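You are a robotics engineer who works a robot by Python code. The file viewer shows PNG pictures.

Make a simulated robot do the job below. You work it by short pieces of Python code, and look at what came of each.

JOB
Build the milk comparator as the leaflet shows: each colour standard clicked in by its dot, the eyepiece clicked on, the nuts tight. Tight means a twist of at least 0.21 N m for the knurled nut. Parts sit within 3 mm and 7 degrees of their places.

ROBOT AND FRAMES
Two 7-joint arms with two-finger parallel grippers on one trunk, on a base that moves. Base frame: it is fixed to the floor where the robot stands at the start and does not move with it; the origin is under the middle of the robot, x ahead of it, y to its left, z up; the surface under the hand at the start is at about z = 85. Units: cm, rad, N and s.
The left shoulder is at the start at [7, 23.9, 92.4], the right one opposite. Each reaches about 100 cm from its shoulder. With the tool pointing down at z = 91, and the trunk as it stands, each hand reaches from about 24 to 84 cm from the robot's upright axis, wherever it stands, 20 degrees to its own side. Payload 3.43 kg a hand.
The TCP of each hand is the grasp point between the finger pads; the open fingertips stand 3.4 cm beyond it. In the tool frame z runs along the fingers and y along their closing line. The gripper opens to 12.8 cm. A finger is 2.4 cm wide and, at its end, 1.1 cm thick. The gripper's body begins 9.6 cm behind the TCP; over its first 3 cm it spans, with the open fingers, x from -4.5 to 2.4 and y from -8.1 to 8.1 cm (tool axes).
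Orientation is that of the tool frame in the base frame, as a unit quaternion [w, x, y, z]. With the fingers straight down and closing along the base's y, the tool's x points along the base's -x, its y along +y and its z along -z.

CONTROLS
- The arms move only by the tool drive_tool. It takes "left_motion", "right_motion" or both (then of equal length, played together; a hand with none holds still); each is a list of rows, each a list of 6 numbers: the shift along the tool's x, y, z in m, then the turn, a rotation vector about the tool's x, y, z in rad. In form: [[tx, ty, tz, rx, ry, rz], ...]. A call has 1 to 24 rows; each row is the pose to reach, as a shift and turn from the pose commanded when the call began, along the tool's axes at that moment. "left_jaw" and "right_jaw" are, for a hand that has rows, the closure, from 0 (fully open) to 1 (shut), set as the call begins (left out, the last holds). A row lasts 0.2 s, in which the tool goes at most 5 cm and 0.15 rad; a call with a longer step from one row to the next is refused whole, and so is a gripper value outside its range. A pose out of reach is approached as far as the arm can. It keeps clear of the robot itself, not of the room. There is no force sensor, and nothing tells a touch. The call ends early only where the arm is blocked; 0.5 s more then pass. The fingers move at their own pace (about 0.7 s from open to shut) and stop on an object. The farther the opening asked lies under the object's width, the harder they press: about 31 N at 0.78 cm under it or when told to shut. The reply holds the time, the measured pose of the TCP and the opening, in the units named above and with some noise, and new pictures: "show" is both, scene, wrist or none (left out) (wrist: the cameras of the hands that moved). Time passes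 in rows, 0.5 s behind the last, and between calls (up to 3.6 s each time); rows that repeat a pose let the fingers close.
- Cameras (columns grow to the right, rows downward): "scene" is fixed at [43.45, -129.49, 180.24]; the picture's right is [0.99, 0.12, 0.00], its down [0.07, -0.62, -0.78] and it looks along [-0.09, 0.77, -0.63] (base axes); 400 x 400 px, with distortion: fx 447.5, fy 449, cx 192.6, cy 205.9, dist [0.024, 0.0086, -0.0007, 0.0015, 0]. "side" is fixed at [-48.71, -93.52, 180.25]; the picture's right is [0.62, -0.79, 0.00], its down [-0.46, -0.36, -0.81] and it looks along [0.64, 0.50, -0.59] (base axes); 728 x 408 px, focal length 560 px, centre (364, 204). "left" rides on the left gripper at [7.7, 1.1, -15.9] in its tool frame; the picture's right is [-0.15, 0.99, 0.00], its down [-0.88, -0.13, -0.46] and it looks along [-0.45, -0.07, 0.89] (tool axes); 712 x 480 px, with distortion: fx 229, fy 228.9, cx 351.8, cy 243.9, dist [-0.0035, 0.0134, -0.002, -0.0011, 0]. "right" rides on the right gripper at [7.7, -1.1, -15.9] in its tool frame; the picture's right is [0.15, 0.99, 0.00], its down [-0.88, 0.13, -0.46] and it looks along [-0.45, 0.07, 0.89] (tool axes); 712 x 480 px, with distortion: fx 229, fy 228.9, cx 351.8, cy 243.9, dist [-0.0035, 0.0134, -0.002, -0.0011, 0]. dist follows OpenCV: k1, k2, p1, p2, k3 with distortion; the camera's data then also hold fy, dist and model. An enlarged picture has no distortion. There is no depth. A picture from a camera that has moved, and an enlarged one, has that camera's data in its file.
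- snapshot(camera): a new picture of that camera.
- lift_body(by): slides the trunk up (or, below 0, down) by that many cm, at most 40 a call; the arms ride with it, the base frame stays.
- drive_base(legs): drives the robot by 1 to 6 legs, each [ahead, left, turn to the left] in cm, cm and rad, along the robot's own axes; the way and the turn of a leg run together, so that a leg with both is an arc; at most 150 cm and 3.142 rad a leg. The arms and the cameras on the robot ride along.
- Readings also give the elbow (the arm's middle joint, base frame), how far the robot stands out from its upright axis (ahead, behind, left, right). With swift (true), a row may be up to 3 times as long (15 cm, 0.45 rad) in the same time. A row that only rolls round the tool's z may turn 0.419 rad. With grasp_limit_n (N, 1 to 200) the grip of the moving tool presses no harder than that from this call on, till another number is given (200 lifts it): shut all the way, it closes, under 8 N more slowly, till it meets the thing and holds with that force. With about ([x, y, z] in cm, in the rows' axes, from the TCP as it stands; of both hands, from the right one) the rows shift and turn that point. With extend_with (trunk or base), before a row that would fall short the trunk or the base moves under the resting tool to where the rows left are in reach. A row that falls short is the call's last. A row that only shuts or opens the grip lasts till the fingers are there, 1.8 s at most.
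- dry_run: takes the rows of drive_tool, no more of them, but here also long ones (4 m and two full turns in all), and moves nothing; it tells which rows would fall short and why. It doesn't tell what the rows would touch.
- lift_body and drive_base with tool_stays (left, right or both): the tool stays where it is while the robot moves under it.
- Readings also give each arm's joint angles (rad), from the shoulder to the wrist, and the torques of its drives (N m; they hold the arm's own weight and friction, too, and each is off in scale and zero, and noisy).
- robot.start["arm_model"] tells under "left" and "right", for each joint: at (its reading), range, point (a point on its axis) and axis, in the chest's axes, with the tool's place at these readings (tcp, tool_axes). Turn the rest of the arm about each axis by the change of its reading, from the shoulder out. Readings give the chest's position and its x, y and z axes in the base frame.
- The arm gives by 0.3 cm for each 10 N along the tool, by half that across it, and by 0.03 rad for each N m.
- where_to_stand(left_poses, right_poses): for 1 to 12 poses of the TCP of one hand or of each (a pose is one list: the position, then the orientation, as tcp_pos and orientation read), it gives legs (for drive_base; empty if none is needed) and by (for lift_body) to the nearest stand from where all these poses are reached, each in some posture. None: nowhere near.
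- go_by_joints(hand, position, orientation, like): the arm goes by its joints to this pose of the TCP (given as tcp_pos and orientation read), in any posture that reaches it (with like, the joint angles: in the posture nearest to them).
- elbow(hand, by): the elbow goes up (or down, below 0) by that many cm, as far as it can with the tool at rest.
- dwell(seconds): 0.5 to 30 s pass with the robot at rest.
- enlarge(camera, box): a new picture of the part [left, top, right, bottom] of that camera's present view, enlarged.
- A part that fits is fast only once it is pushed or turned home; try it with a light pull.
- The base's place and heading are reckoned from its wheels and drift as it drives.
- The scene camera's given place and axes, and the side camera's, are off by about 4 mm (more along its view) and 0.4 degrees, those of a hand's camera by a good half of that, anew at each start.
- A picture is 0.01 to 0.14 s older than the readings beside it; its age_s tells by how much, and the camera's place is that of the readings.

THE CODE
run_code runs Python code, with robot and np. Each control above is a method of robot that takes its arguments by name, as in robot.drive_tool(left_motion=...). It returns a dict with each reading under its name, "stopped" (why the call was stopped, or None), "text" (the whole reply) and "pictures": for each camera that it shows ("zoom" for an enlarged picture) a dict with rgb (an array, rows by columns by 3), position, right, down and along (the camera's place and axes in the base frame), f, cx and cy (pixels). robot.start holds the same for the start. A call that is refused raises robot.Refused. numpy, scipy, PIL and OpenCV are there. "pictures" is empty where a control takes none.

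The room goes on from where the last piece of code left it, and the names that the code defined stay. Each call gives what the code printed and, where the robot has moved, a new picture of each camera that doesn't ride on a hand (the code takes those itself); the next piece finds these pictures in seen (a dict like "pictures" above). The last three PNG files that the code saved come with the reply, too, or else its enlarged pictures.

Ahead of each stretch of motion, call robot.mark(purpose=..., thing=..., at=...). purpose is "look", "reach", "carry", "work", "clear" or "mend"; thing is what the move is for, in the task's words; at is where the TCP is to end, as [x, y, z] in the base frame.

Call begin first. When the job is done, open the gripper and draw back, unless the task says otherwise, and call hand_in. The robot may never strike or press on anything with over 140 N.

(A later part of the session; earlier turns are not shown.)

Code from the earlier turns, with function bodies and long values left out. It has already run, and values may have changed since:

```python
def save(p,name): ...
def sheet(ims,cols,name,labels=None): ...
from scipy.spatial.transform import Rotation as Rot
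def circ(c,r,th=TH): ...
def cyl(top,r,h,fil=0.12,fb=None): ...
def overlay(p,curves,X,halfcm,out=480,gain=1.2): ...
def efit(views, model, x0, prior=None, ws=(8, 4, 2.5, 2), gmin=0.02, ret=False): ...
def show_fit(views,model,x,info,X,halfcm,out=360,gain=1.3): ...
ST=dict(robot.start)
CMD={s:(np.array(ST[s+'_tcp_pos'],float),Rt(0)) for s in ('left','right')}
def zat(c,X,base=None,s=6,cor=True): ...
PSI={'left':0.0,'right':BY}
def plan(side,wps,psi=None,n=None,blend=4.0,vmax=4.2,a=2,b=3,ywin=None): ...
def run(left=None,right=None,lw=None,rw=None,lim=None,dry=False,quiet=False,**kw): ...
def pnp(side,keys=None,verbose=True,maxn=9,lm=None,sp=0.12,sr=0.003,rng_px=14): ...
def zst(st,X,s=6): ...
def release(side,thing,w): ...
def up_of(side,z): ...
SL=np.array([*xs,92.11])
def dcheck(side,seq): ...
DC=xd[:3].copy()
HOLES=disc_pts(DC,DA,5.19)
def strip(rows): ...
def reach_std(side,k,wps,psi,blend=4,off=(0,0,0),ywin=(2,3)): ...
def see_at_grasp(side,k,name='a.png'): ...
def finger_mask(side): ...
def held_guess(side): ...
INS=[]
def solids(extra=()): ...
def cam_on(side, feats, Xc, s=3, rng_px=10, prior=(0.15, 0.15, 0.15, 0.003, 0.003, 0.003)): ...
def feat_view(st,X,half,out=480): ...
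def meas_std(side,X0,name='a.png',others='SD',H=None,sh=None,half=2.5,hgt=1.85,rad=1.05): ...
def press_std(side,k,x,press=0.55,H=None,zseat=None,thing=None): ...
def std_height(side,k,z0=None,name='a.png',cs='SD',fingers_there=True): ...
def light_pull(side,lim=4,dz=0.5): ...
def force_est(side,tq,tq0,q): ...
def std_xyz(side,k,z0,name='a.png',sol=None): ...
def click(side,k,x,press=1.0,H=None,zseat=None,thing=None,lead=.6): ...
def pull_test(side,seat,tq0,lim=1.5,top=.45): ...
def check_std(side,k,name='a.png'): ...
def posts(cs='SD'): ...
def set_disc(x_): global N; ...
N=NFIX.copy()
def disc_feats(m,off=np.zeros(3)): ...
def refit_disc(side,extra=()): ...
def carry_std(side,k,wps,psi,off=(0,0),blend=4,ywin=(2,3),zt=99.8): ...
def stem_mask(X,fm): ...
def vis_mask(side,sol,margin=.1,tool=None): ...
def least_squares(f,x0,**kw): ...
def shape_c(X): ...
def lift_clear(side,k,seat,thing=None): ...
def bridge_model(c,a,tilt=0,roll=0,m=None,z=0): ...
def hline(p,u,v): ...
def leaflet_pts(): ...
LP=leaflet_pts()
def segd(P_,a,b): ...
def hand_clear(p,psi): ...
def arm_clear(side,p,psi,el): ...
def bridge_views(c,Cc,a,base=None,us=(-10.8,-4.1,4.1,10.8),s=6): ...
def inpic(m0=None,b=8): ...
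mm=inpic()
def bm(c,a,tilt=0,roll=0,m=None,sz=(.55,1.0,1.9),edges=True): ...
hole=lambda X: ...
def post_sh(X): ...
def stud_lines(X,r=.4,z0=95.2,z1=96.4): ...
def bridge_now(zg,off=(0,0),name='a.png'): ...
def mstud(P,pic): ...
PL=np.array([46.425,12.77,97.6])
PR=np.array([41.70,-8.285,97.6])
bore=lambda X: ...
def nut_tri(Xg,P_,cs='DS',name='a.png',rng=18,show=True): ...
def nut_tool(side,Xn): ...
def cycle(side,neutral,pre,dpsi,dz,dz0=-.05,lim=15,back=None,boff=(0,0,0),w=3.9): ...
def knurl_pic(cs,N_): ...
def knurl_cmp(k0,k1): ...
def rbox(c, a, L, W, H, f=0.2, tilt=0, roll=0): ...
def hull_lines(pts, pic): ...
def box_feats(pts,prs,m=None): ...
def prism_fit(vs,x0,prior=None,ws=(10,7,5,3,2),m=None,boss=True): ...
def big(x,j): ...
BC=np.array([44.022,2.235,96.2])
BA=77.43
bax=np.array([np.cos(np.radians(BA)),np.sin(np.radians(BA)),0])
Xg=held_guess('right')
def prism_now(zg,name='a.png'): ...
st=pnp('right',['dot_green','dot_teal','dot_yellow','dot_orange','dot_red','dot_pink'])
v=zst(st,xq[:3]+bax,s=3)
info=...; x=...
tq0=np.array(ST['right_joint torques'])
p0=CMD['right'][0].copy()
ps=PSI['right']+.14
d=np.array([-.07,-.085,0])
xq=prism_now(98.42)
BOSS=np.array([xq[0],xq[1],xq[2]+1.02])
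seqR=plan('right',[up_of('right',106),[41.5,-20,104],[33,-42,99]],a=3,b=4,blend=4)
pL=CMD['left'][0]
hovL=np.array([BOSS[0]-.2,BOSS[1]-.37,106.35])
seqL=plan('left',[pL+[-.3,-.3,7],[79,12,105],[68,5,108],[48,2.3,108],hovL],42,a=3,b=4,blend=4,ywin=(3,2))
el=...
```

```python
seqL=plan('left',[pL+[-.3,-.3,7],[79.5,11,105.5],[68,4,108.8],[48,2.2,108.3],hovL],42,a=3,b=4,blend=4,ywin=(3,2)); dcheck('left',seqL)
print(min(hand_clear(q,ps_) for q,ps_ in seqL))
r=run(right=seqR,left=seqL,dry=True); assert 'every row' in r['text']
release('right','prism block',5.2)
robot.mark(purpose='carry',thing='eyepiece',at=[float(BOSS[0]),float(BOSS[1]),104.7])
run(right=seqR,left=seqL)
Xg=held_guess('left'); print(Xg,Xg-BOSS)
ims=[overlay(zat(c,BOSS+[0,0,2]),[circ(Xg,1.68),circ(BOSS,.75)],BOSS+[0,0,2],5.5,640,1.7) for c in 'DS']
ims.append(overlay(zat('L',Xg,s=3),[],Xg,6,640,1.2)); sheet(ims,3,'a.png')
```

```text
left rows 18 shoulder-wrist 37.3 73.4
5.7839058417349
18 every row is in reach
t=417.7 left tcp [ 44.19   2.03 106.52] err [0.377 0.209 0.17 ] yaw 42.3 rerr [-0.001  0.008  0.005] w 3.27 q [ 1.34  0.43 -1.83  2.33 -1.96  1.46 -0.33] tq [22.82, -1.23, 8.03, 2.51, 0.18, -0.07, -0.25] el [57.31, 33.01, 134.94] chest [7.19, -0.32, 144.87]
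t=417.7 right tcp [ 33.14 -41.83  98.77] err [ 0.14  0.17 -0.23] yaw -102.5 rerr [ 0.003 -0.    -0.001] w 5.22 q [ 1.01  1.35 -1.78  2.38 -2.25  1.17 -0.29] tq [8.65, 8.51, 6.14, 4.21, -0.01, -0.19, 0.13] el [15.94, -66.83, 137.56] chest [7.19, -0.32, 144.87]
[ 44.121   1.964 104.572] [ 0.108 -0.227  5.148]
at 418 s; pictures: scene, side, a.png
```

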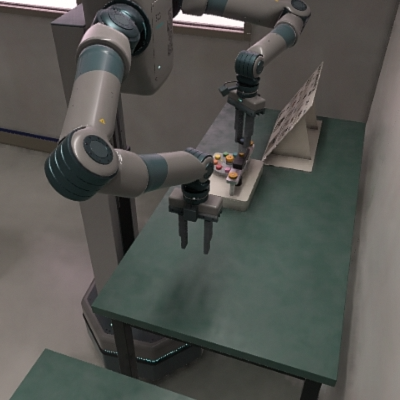

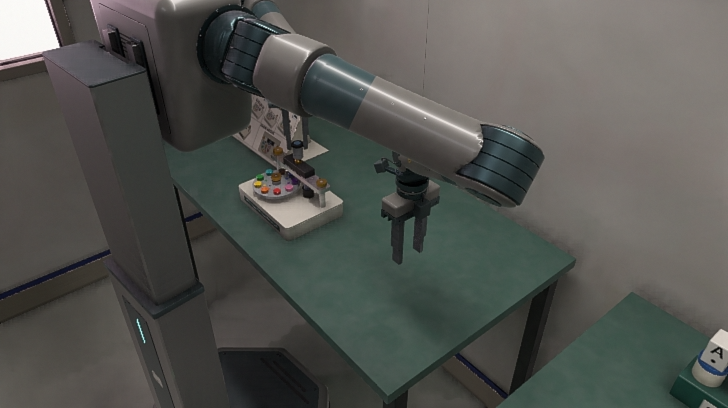

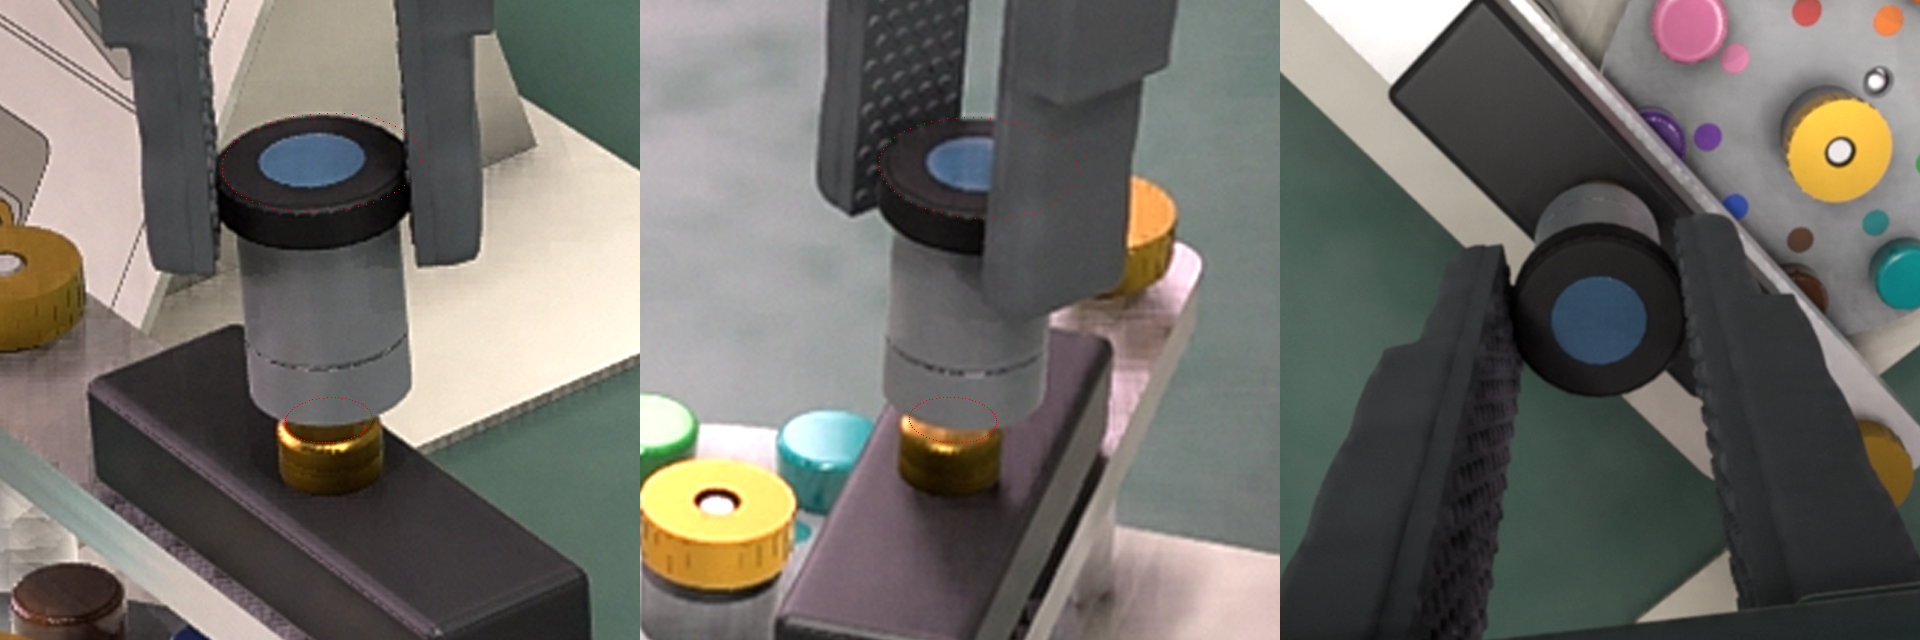

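```python
def eye_model(x,m=None,lens=True):
    b=np.array(x[:3]); Rr=Rot.from_rotvec([x[3],x[4],0]); r=x[5] if len(x)>5 else 1.4; H=x[6] if len(x)>6 else 4.42
    return b,Rr,r,H
def eye_feats(x,pic,m):
    b,Rr,r,H=eye_model(x); v=(b-pic['position'])[:2]; v/=np.linalg.norm(v); n=np.array([v[1],-v[0],0]); a0=np.arctan2(-v[1],-v[0])
    zs=np.linspace(.2,2.6,24); f=[('line',b+Rr.apply(np.outer(zs,[0,0,1])+sg*r*n),m) for sg in (-1,1)]
    f.append(('line',b+Rr.apply(circ([0,0,0],r,a0+np.linspace(-1.35,1.35,40))),m))
    f.append(('circ',b+Rr.apply(circ([0,0,H],.9)),m)); return f
def eye_now(b0,name='a.png',free=False,ws=(5,4,3,2,2),side='left',cs='DS'):
    fm=vis_mask(side,[],.2); vs=[zat(c,np.array(b0)+[0,0,1]) for c in cs]
    mod=lambda x,j:eye_feats(x if free else np.r_[x,ER],vs[j],fm)
    x,info=efit(vs,mod,np.r_[b0,0,0,1.4,4.42] if free else np.r_[b0,0,0],ws=ws,prior=[9,9,9,.05,.05]+([9,9] if free else []))
    print('eyepiece',x,'bottom-boss',x[:3]-BOSS,info['n'],info['med'],info['inl'])
    if name: sheet(show_fit(vs,mod,x,info,np.array(b0)+[0,0,1],4.5,640,1.7),2,name)
    return x
xe=eye_now(np.array([BOSS[0]+.2,BOSS[1]+.15,100.1]),free=True,ws=(7,5,4,3,2,2)); ER=xe[5:7].copy()
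vs=[zat(c,BOSS) for c in 'DS']
def boss_feats(x,pic):
    b=np.array(x[:3]); v=(b-pic['position'])[:2]; v/=np.linalg.norm(v); n=np.array([v[1],-v[0],0]); a0=np.arctan2(-v[1],-v[0])
    return [('line',b+np.outer(np.linspace(.15,.8,10),[0,0,1])+sg*x[3]*n,None) for sg in (-1,1)]+[('line',circ(b,x[3],a0+np.linspace(-1.3,1.3,30)),None)]
xb,info=efit(vs,lambda x,j:boss_feats(x,vs[j]),[BOSS[0],BOSS[1],98.4,.86],ws=(3,2,2),prior=[9,9,.03,9]); print('boss base',xb,xb[:2]-BOSS[:2],info['med'],info['inl'])
xq2,info,mod=prism_fit(vs,xq,prior=[1,1,.5,3],ws=(3,2,2),boss=False,m=lambda P,pic:mm(P,pic)&(np.abs((P-BC)@bax)>3.4)); print('prism',xq2,xq2[:3]-BC,info['inl'])
```

```text
eyepiece [ 44.183   2.245 100.048   0.002  -0.005   1.395   4.45 ] bottom-boss [0.17  0.054 0.623] 270 0.1 0.99
boss base [43.994  2.115 98.448  0.857] [-0.02  -0.076] 0.22 0.88
prism [44.015  2.194 98.396 77.374] [-0.007 -0.041  2.196] 0.93
at 418 s; pictures: a.png
```

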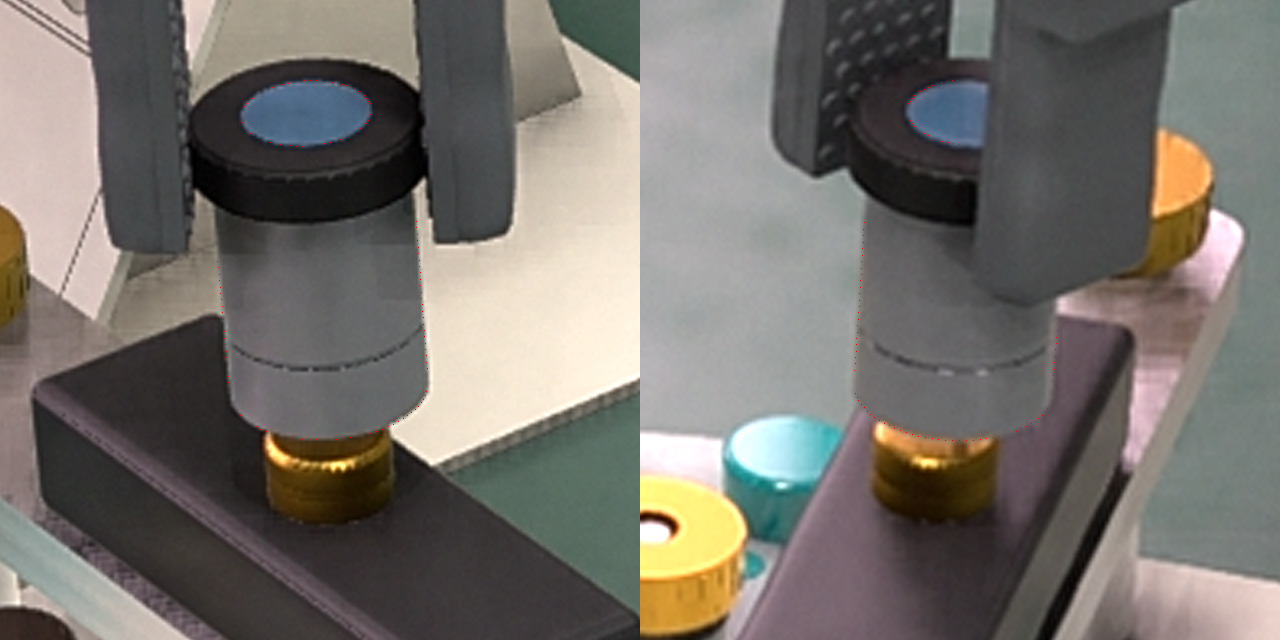

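```python
BOSS[:2]=[44.008,2.175]
tq0=np.array(ST['left_joint torques']); p0=CMD['left'][0].copy(); ps=PSI['left']; d=np.r_[BOSS[:2]-xe[:2],0]*.92; print(d)
run(left=[(p0+d*min(1,.7+.3*i)+[0,0,z],ps) for i,z in enumerate((-.18,-.38,-.6,-.85,-1.1))])
print(force_est('left',ST['left_joint torques'],tq0,ST['left_joint angles']).round(1))
xe1=eye_now(np.array([BOSS[0],BOSS[1],99.0]))
```

```text
[-0.161 -0.064  0.   ]
t=419.2 left tcp [ 44.     2.   105.41] err [0.348 0.243 0.16 ] yaw 42.3 rerr [0.002 0.007 0.005] w 3.27 q [ 1.32  0.42 -1.84  2.32 -1.99  1.46 -0.33] tq [22.72, -1.09, 8.4, 3.14, 0.16, -0.47, -0.25] el [57.19, 32.77, 134.17] chest [7.19, -0.31, 144.87]
[ 0.6  1.3 -0.7]
eyepiece [43.992  2.178 99.023  0.003 -0.004] bottom-boss [-0.016  0.003 -0.402] 266 0.11 0.99
at 419 s; pictures: scene, side, a.png
```

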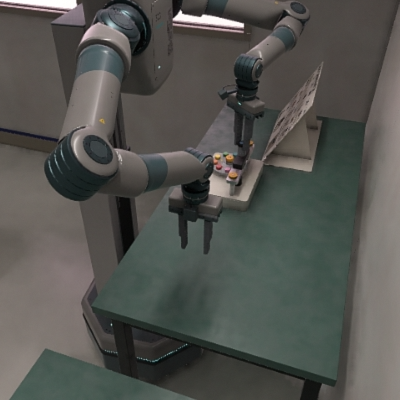

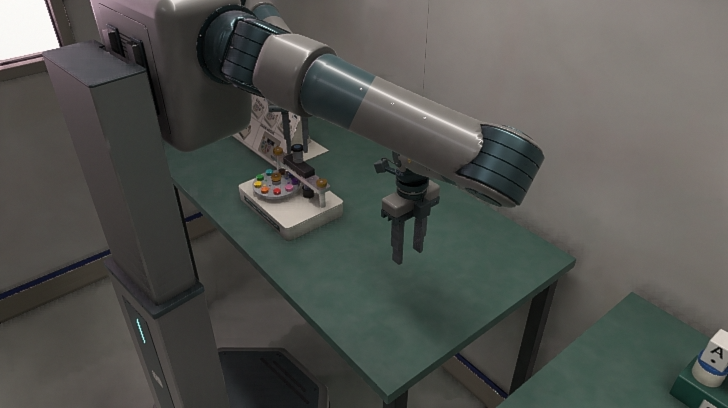

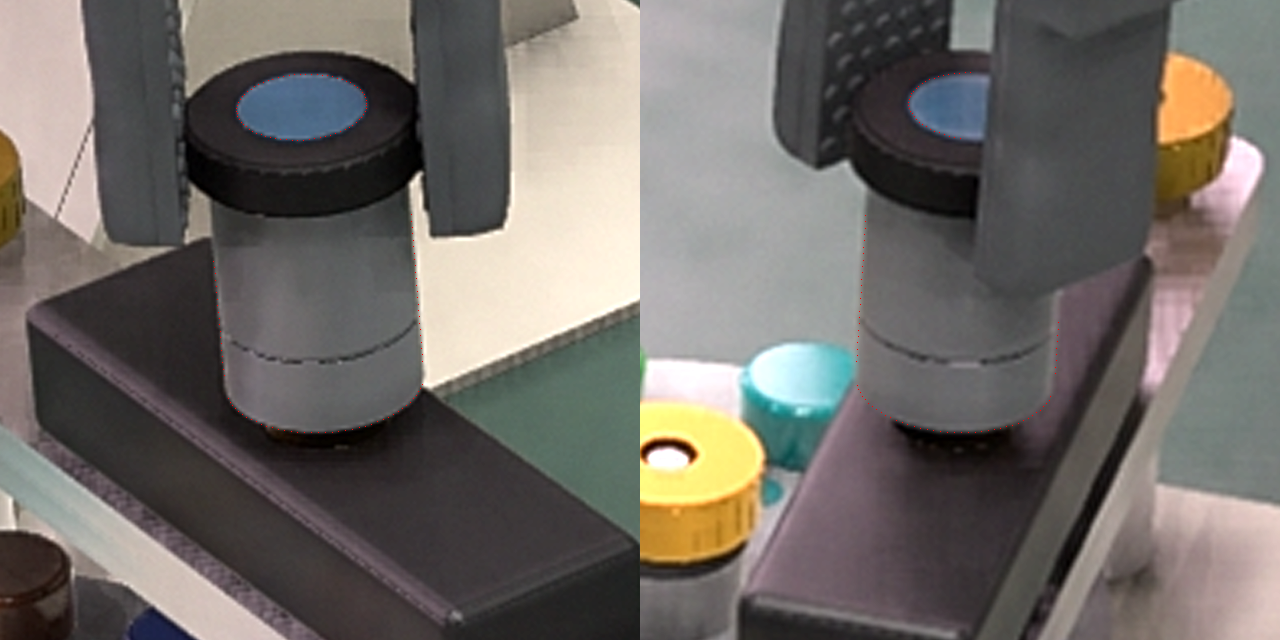

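```python
p0=CMD['left'][0].copy(); dz=98.40-xe1[2]; seatE=p0+[.01,0,dz]
robot.mark(purpose='work',thing='eyepiece',at=[float(v) for v in seatE])
run(left=[(seatE+[0,0,z],ps) for z in (.35,.05,-.35,-.75,-1.05)])
print('push',force_est('left',ST['left_joint torques'],tq0,ST['left_joint angles']).round(1))
xe2=eye_now(np.array([BOSS[0],BOSS[1],98.45]),ws=(6,4,3,2,2))
```

```text
t=420.6 left tcp [ 43.98   2.02 104.77] err [0.318 0.263 1.193] yaw 42.3 rerr [0.002 0.007 0.005] w 3.27 q [ 1.32  0.42 -1.86  2.3  -2.    1.44 -0.34] tq [14.56, -1.55, 1.8, -0.86, -0.52, -1.48, -0.16] el [57.06, 32.41, 134.09] chest [6.98, -0.19, 144.94]
push [-0.3  5.8 28.7]
eyepiece [44.033  2.228 98.386  0.013 -0.008] bottom-boss [ 0.025  0.053 -1.039] 260 0.13 0.99
at 421 s; pictures: scene, side, a.png
```

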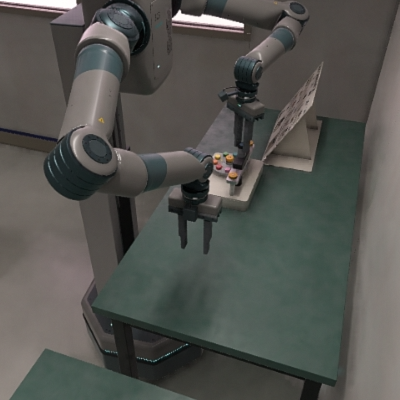

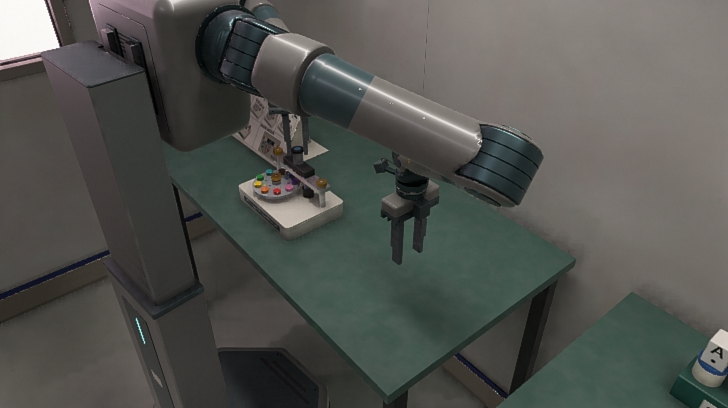

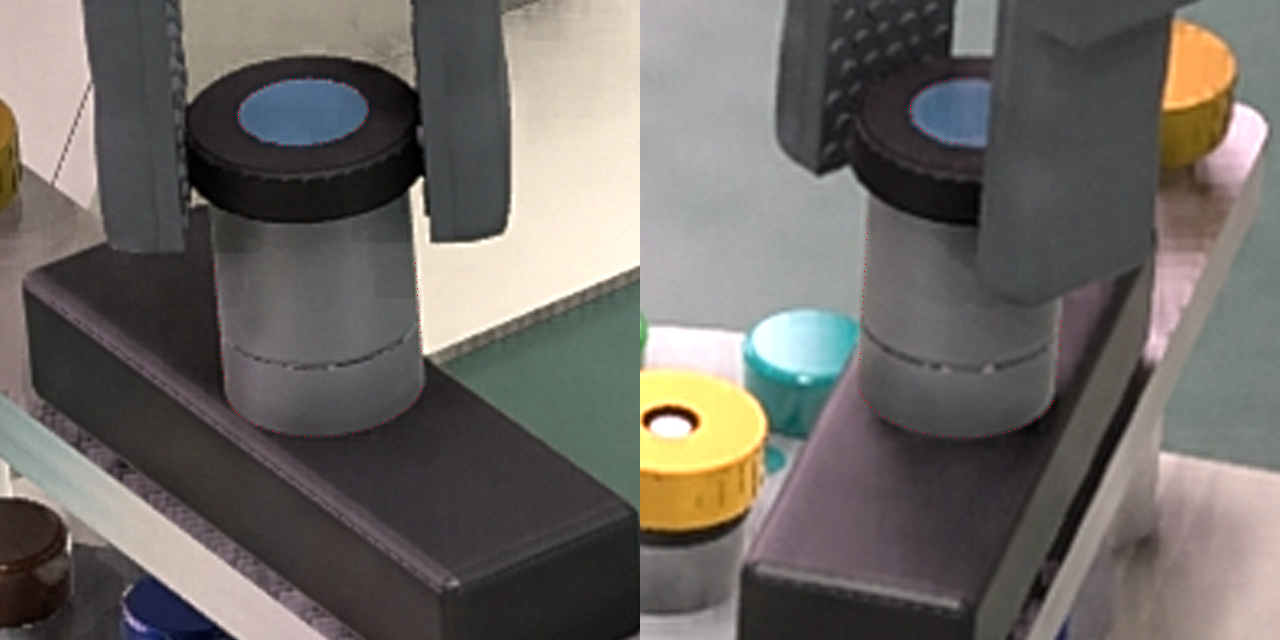

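```python
def block_now(z0):
    vs=[zat(c,BOSS) for c in 'DS']
    x,info,mod=prism_fit(vs,np.r_[xq2[:2],z0,xq2[3]],prior=[.1,.1,.5,1],ws=(6,4,3,2,2),boss=False,m=lambda P,pic:mm(P,pic)&((P-BC)@bax<-2.8)); print('block',x,x[:3]-xq2[:3],info['inl']); return x
pull_test('left',seatE,tq0,lim=1.0,top=.35)
xe3=eye_now(np.array([BOSS[0],BOSS[1],98.6]),ws=(9,6,4,3,2,2)); xk=block_now(98.55); print('gap',xe3[2]-xk[2])
```

```text
t=423.0 left tcp [ 43.79   1.75 104.91] err [ 0.128 -0.007 -0.067] yaw 42.1 rerr [0.    0.    0.001] w 3.32 q [ 1.32  0.42 -1.86  2.32 -2.    1.45 -0.33] tq [23.97, -0.34, 8.74, 3.22, 0.15, -0.03, -0.21] el [57.04, 32.81, 134.1] chest [7.24, -0.32, 144.83]
  pull [-0.  -0.3 -3.4]
eyepiece [44.043  2.215 98.681  0.02  -0.011] bottom-boss [ 0.035  0.04  -0.744] 253 0.14 0.98
block [43.985  2.192 98.683 77.828] [-0.031 -0.003  0.287] 0.93
gap -0.0016656834677917232
at 423 s; pictures: scene, side, a.png
```

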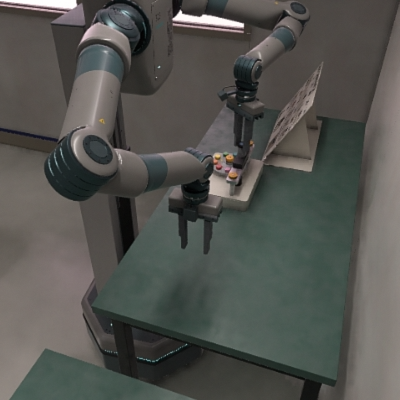

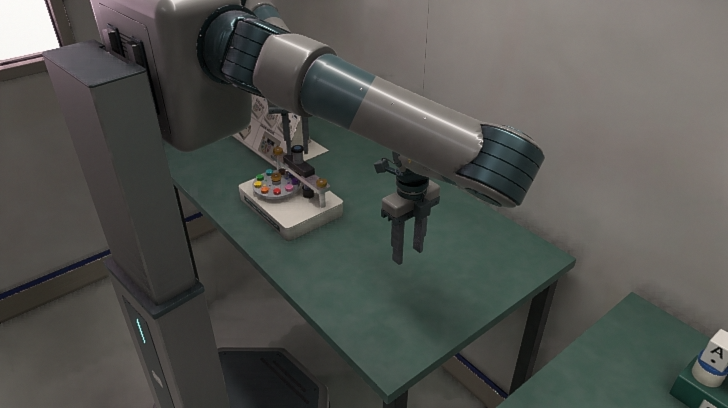

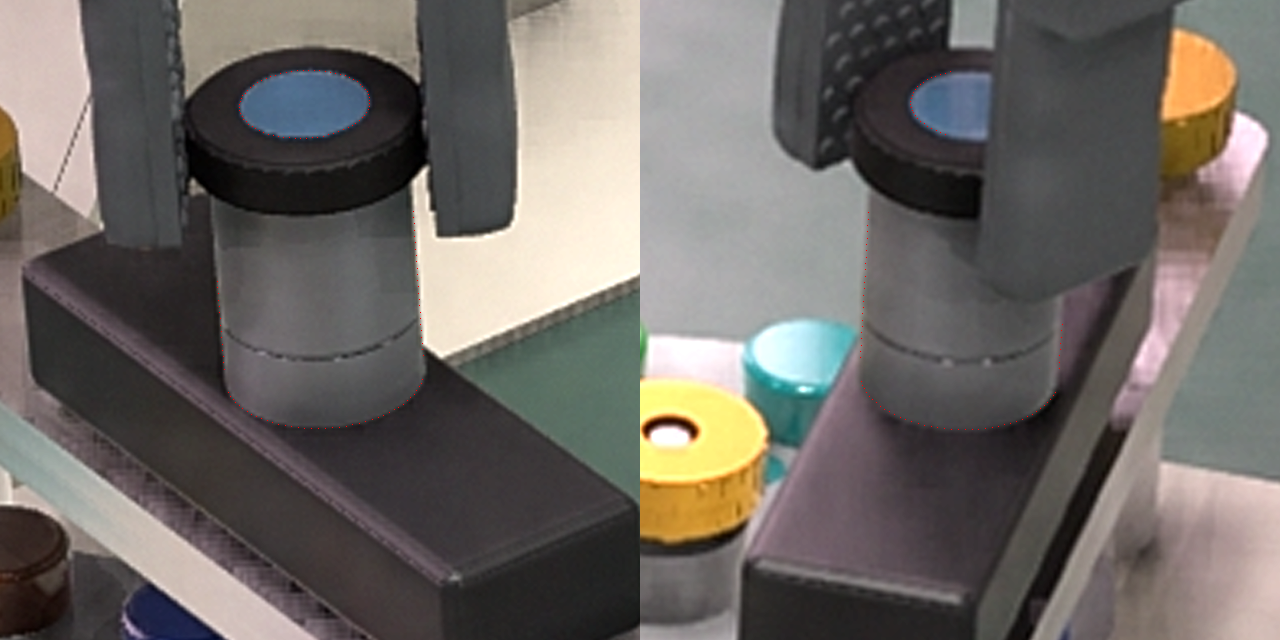

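```python
run(left=[(seatE+[0,0,z],ps) for z in (.15,-.1,-.3)])
print('push',force_est('left',ST['left_joint torques'],tq0,ST['left_joint angles']).round(1))
xe4=eye_now(np.array([BOSS[0],BOSS[1],98.42]),ws=(6,4,3,2,2)); xk=block_now(98.42); print('gap',xe4[2]-xk[2])
seqL=plan('left',[up_of('left',111),[42.5,12,116]],a=3,b=4,blend=3); dcheck('left',seqL); print(min(hand_clear(q,ps_) for q,ps_ in seqL))
r=run(left=seqL,dry=True)
```

```text
t=424.2 left tcp [ 43.86   1.96 104.7 ] err [0.198 0.203 0.373] yaw 42.1 rerr [0.002 0.001 0.001] w 3.35 q [ 1.31  0.42 -1.86  2.31 -2.01  1.45 -0.33] tq [22.25, -0.7, 7.59, 2.09, 0.02, -0.33, -0.15] el [56.99, 32.78, 133.87] chest [7.21, -0.3, 144.84]
push [-0.2  1.   2.9]
eyepiece [44.024  2.228 98.387  0.011 -0.006] bottom-boss [ 0.016  0.053 -1.037] 268 0.13 0.99
block [44.006  2.184 98.429 77.51 ] [-0.009 -0.01   0.033] 0.92
gap -0.04114376516058371
left rows 7 shoulder-wrist 28.3 37.4
Traceback (most recent call last):
  File "code165", line 5, in <module>
    seqL=plan('left',[up_of('left',111),[42.5,12,116]],a=3,b=4,blend=3); dcheck('left',seqL); print(min(hand_clear(q,ps_) for q,ps_ in seqL))
                                                                         ~~~~~~^^^^^^^^^^^^^
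  File "code52", line 3, in dcheck
    d=[dist_sw(side,p,stand_now()) for p,ps in seq]; print(side,'rows',len(seq),'shoulder-wrist',round(min(d),1),round(max(d),1)); assert min(d)>32 and max(d)<76
                                                                                                                                          ^^^^^^^^^^^^^^^^^^^^^^^
AssertionError
at 424 s; pictures: scene, side, a.png
```

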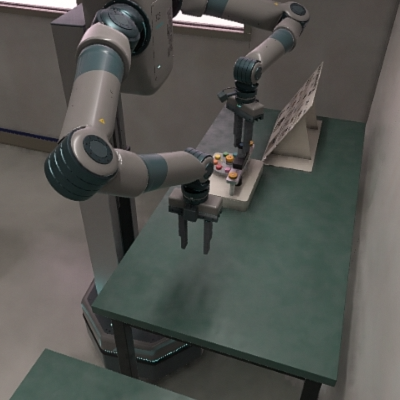

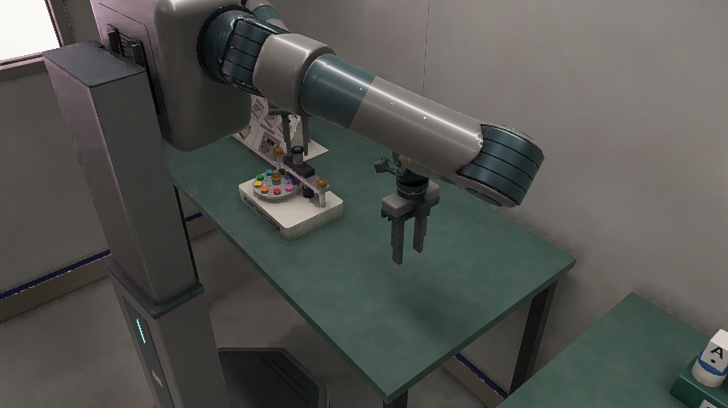

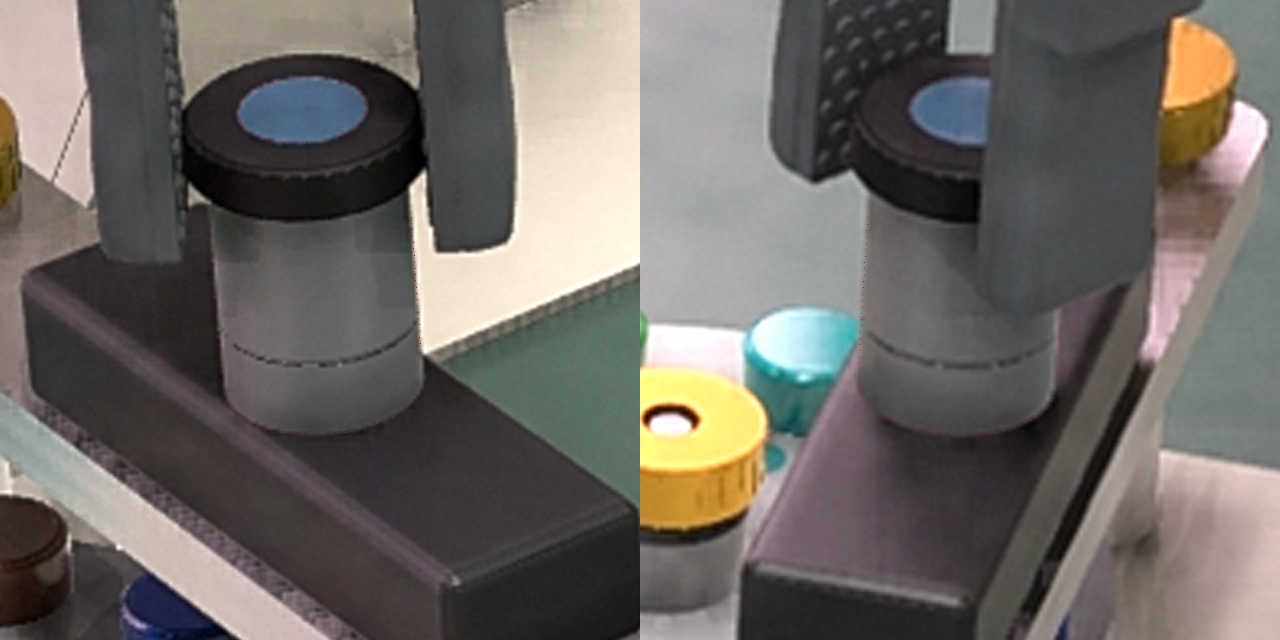

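```python
endL=np.array([51,5,118.])
seqL=plan('left',[up_of('left',111.5),endL],a=3,b=4,blend=3); dcheck('left',seqL); print(min(hand_clear(q,ps_) for q,ps_ in seqL))
r=run(left=seqL,dry=True); assert 'every row' in r['text']
release('left','eyepiece',6.5)
robot.mark(purpose='clear',thing='eyepiece',at=[float(v) for v in endL])
run(left=seqL)
Cc=np.array([42,3,94.])
ims=[overlay(zat(c,Cc,s=4.5 if c=='D' else 4),[],Cc,14,700,1.5) for c in 'DS']; sheet(ims,2,'a.png')
save(zat('L',Cc,s=2.2),'b.png')
```

```text
left rows 7 shoulder-wrist 35.8 38.6
17.290124743625153
7 every row is in reach
t=426.7 left tcp [ 51.23   5.3  118.22] err [0.23 0.3  0.22] yaw 42.1 rerr [0.001 0.003 0.002] w 6.57 q [ 1.56  0.57 -1.67  2.29 -1.64  1.5  -0.57] tq [25.3, -0.99, 8.56, 0.04, 0.14, 0.05, -0.24] el [56.87, 38.85, 144.66] chest [7.27, -0.26, 145.19]
at 427 s; pictures: scene, side, a.png, b.png
```

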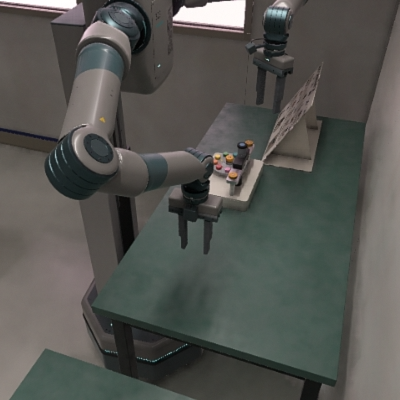

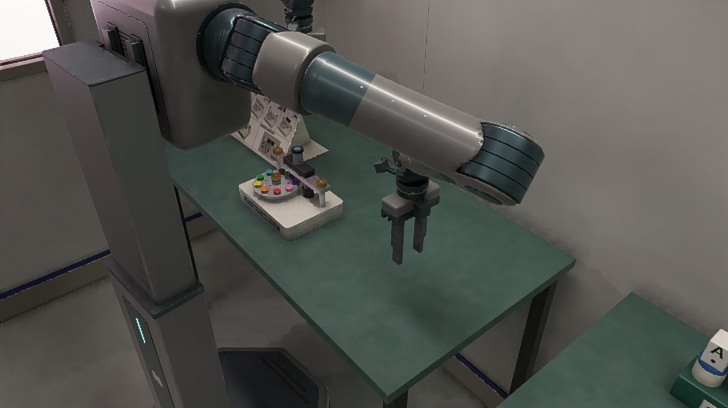

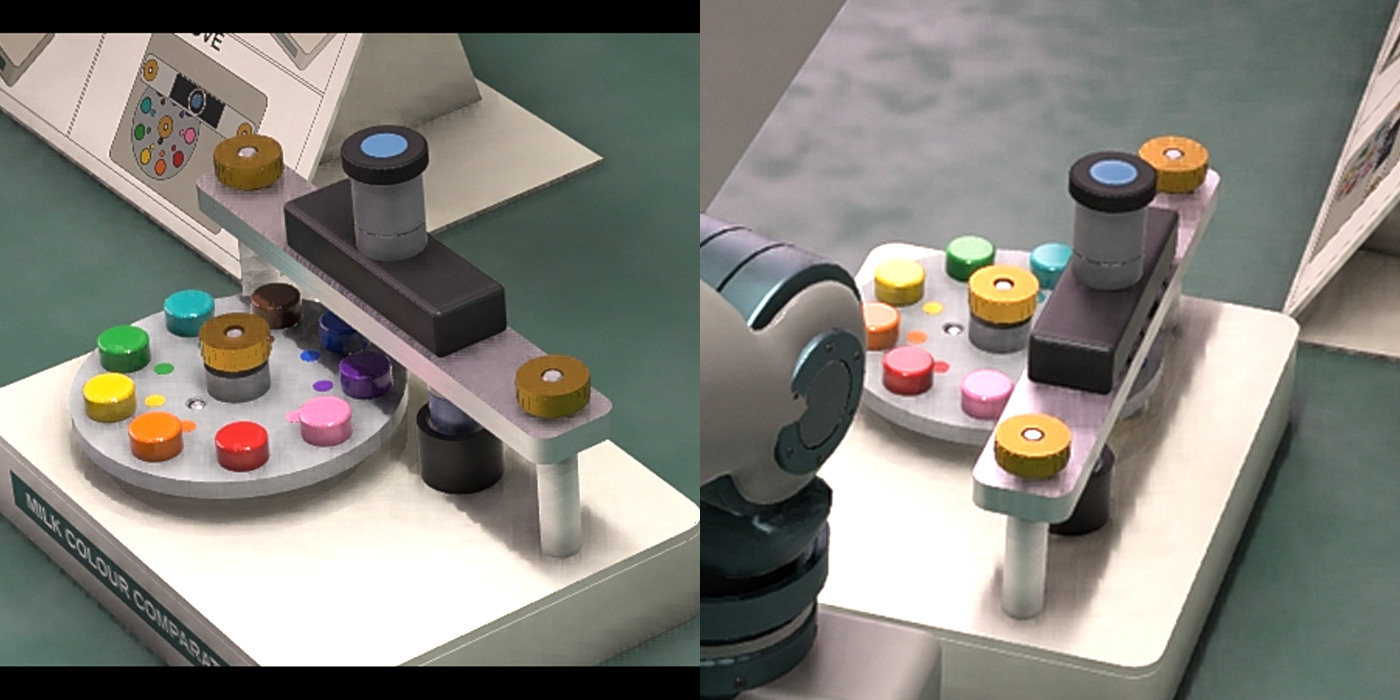

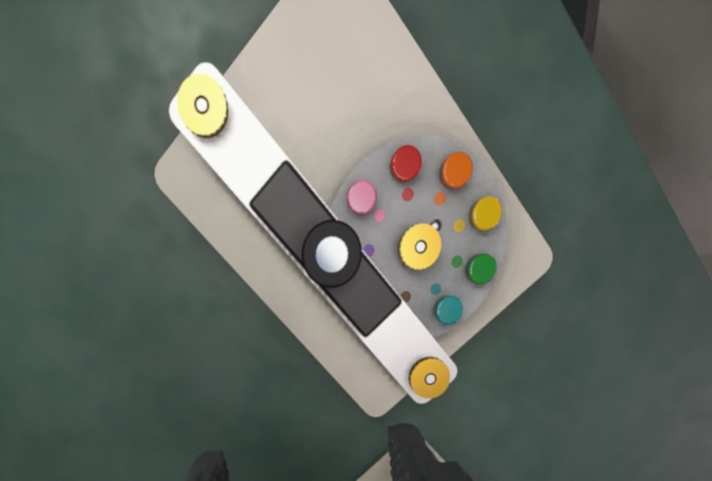

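```python
xe5=eye_now(np.array([BOSS[0],BOSS[1],98.4]),name=None,ws=(4,3,2,2)); xk=block_now(98.4)
ims=[]
for nm,P_ in (('left nut',PL),('right nut',PR),('disc nut',N)):
    vs=[zat(c,P_) for c in 'DS']
    mod=lambda x,j:[('circ',circ(x,1.4),None)]
    x,info=efit(vs,mod,P_,ws=(3,2,2),prior=[.05,.05,9]); print(nm,x,x-P_,info['med'],info['inl'])
    ims.append(overlay(vs[0],[],P_-[0,0,1],2.6,400,1.6))
v=zat('D',DC); vS=zat('S',DC)
for k in INS:
    X0=HOLES[k]+[0,0,1.075]; fm=vis_mask('left',[s for s in solids() if np.linalg.norm(s[0]-X0[:2])>.1],.1)
    mod=lambda x,j:[('sil',cyl(X0+[0,0,x[0]],1.02,1.085,.12,.06),fm)]
    x,info=efit([v],mod,[0.],ws=(3,2,2)); print(k,'height off',x.round(3),info['n'],info['inl'])
ims+=[overlay(v,[],DC,8,400,1.3),overlay(zat('D',SL),[],SL+[0,0,-1] if SL[2]>92 else SL+[0,0,3],4.5,400,1.7),overlay(zat('D',BOSS),[],BOSS,6.5,400,1.7)]
sheet(ims,3,'a.png')
Lc=np.array([62,28,97.]); save(zat('D',Lc,s=6),'b.png')
```

```text
eyepiece [44.024  2.232 98.386  0.013 -0.007] bottom-boss [ 0.016  0.057 -1.039] 324 0.12 0.99
block [44.017  2.187 98.423 77.383] [ 0.002 -0.007  0.027] 0.94
left nut [46.433 12.784 97.59 ] [ 0.008  0.014 -0.01 ] 0.14 0.97
right nut [41.709 -8.281 97.576] [ 0.009  0.004 -0.024] 0.25 0.95
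disc nut [39.875  7.369 94.244] [-0.007 -0.006  0.014] 0.17 0.99
red height off [-0.] 72 1.0
purple height off [0.01] 72 0.99
brown height off [0.008] 56 1.0
teal height off [0.026] 55 1.0
green height off [0.016] 63 1.0
blue height off [0.011] 49 0.69
pink height off [-0.009] 72 0.9
yellow height off [-0.001] 70 0.96
orange height off [-0.001] 72 1.0
at 427 s; pictures: a.png, b.png
```

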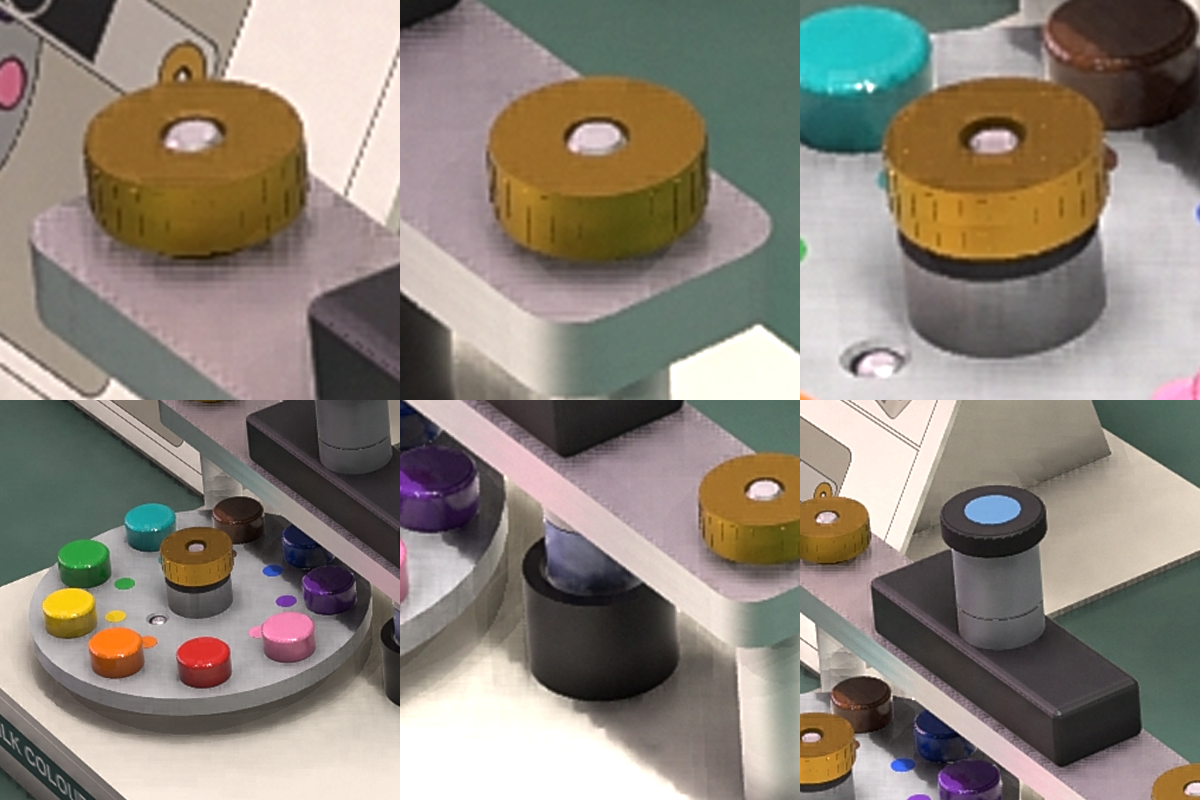

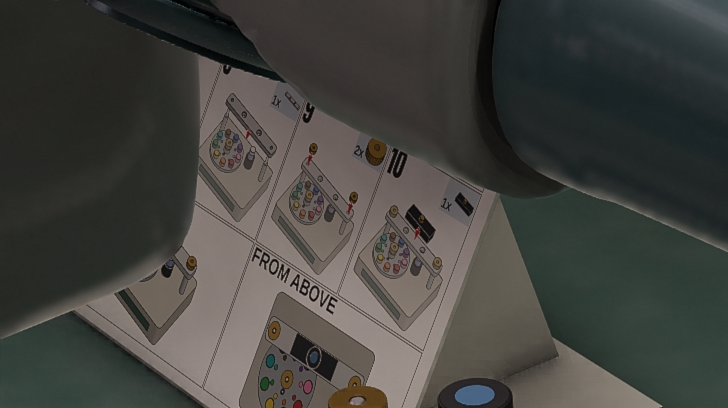

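```python
ims=[]
for P_,zs,r2 in ((np.array([39.875,7.369,94.244]),92.85,1.3),(np.array([46.433,12.784,97.6]),96.2,1.3),(np.array([41.709,-8.281,97.6]),96.2,1.3)):
    for c in 'DS':
        v=zat(c,P_); a0=np.arctan2(*(v['position']-P_)[1::-1]); th=a0+np.linspace(-1.5,1.5,30)
        ims.append(overlay(v,[circ(P_,1.4,th),circ(P_-[0,0,1.1],1.4,th),circ([P_[0],P_[1],zs],r2,th)],P_-[0,0,1],2.2,480,1.8))
sheet([ims[i] for i in (0,2,4,1,3,5)],3,'a.png')
```

```text
at 427 s; pictures: a.png
```

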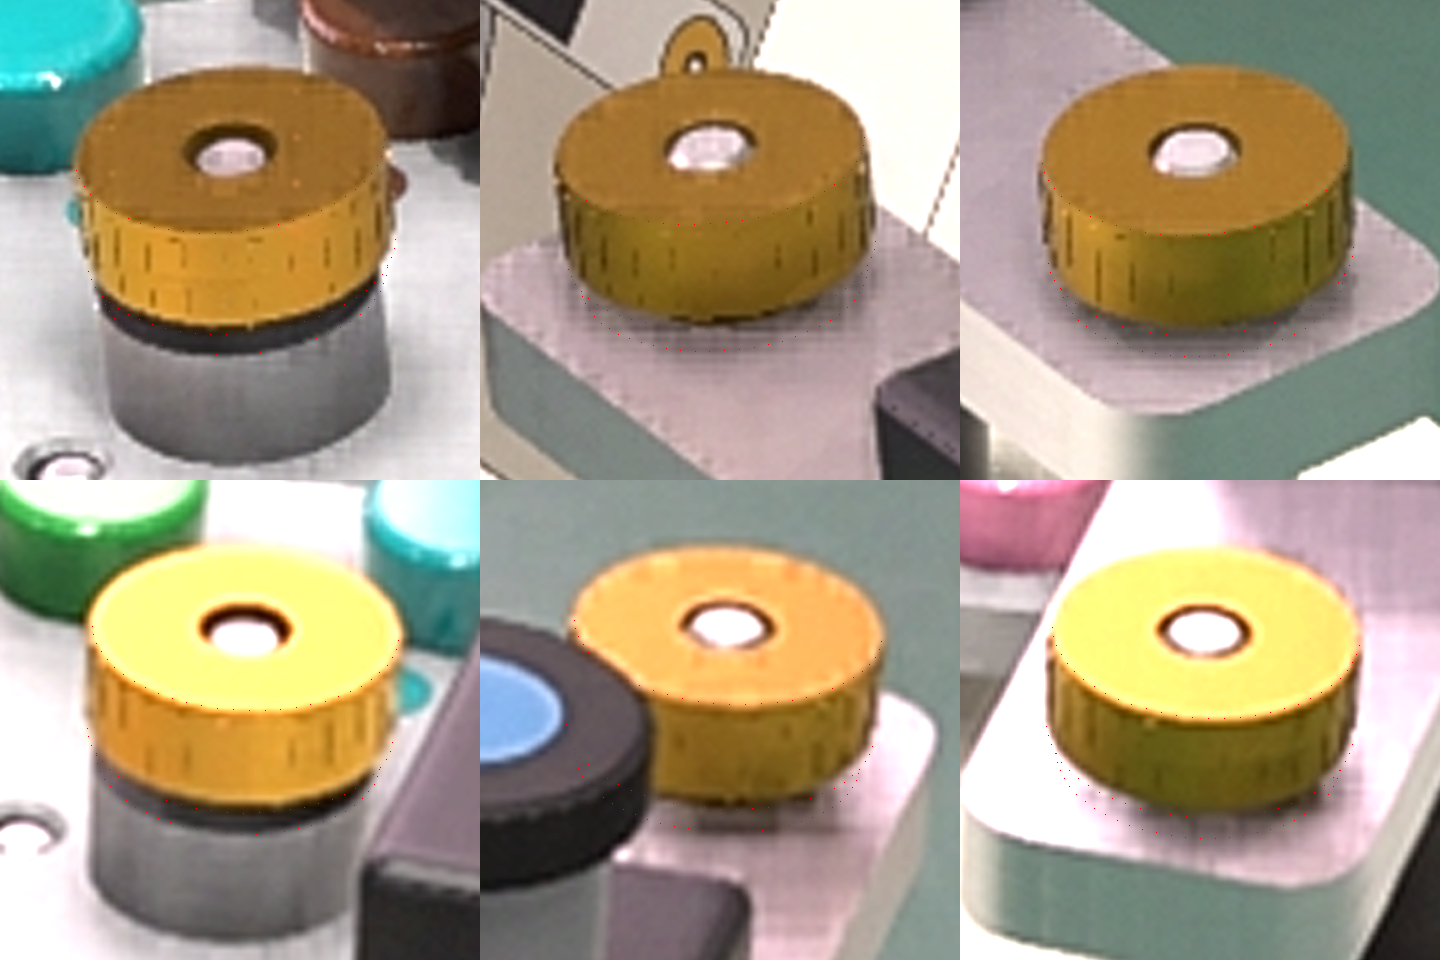

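Request:
hand_in()

```text
Handed in.
```

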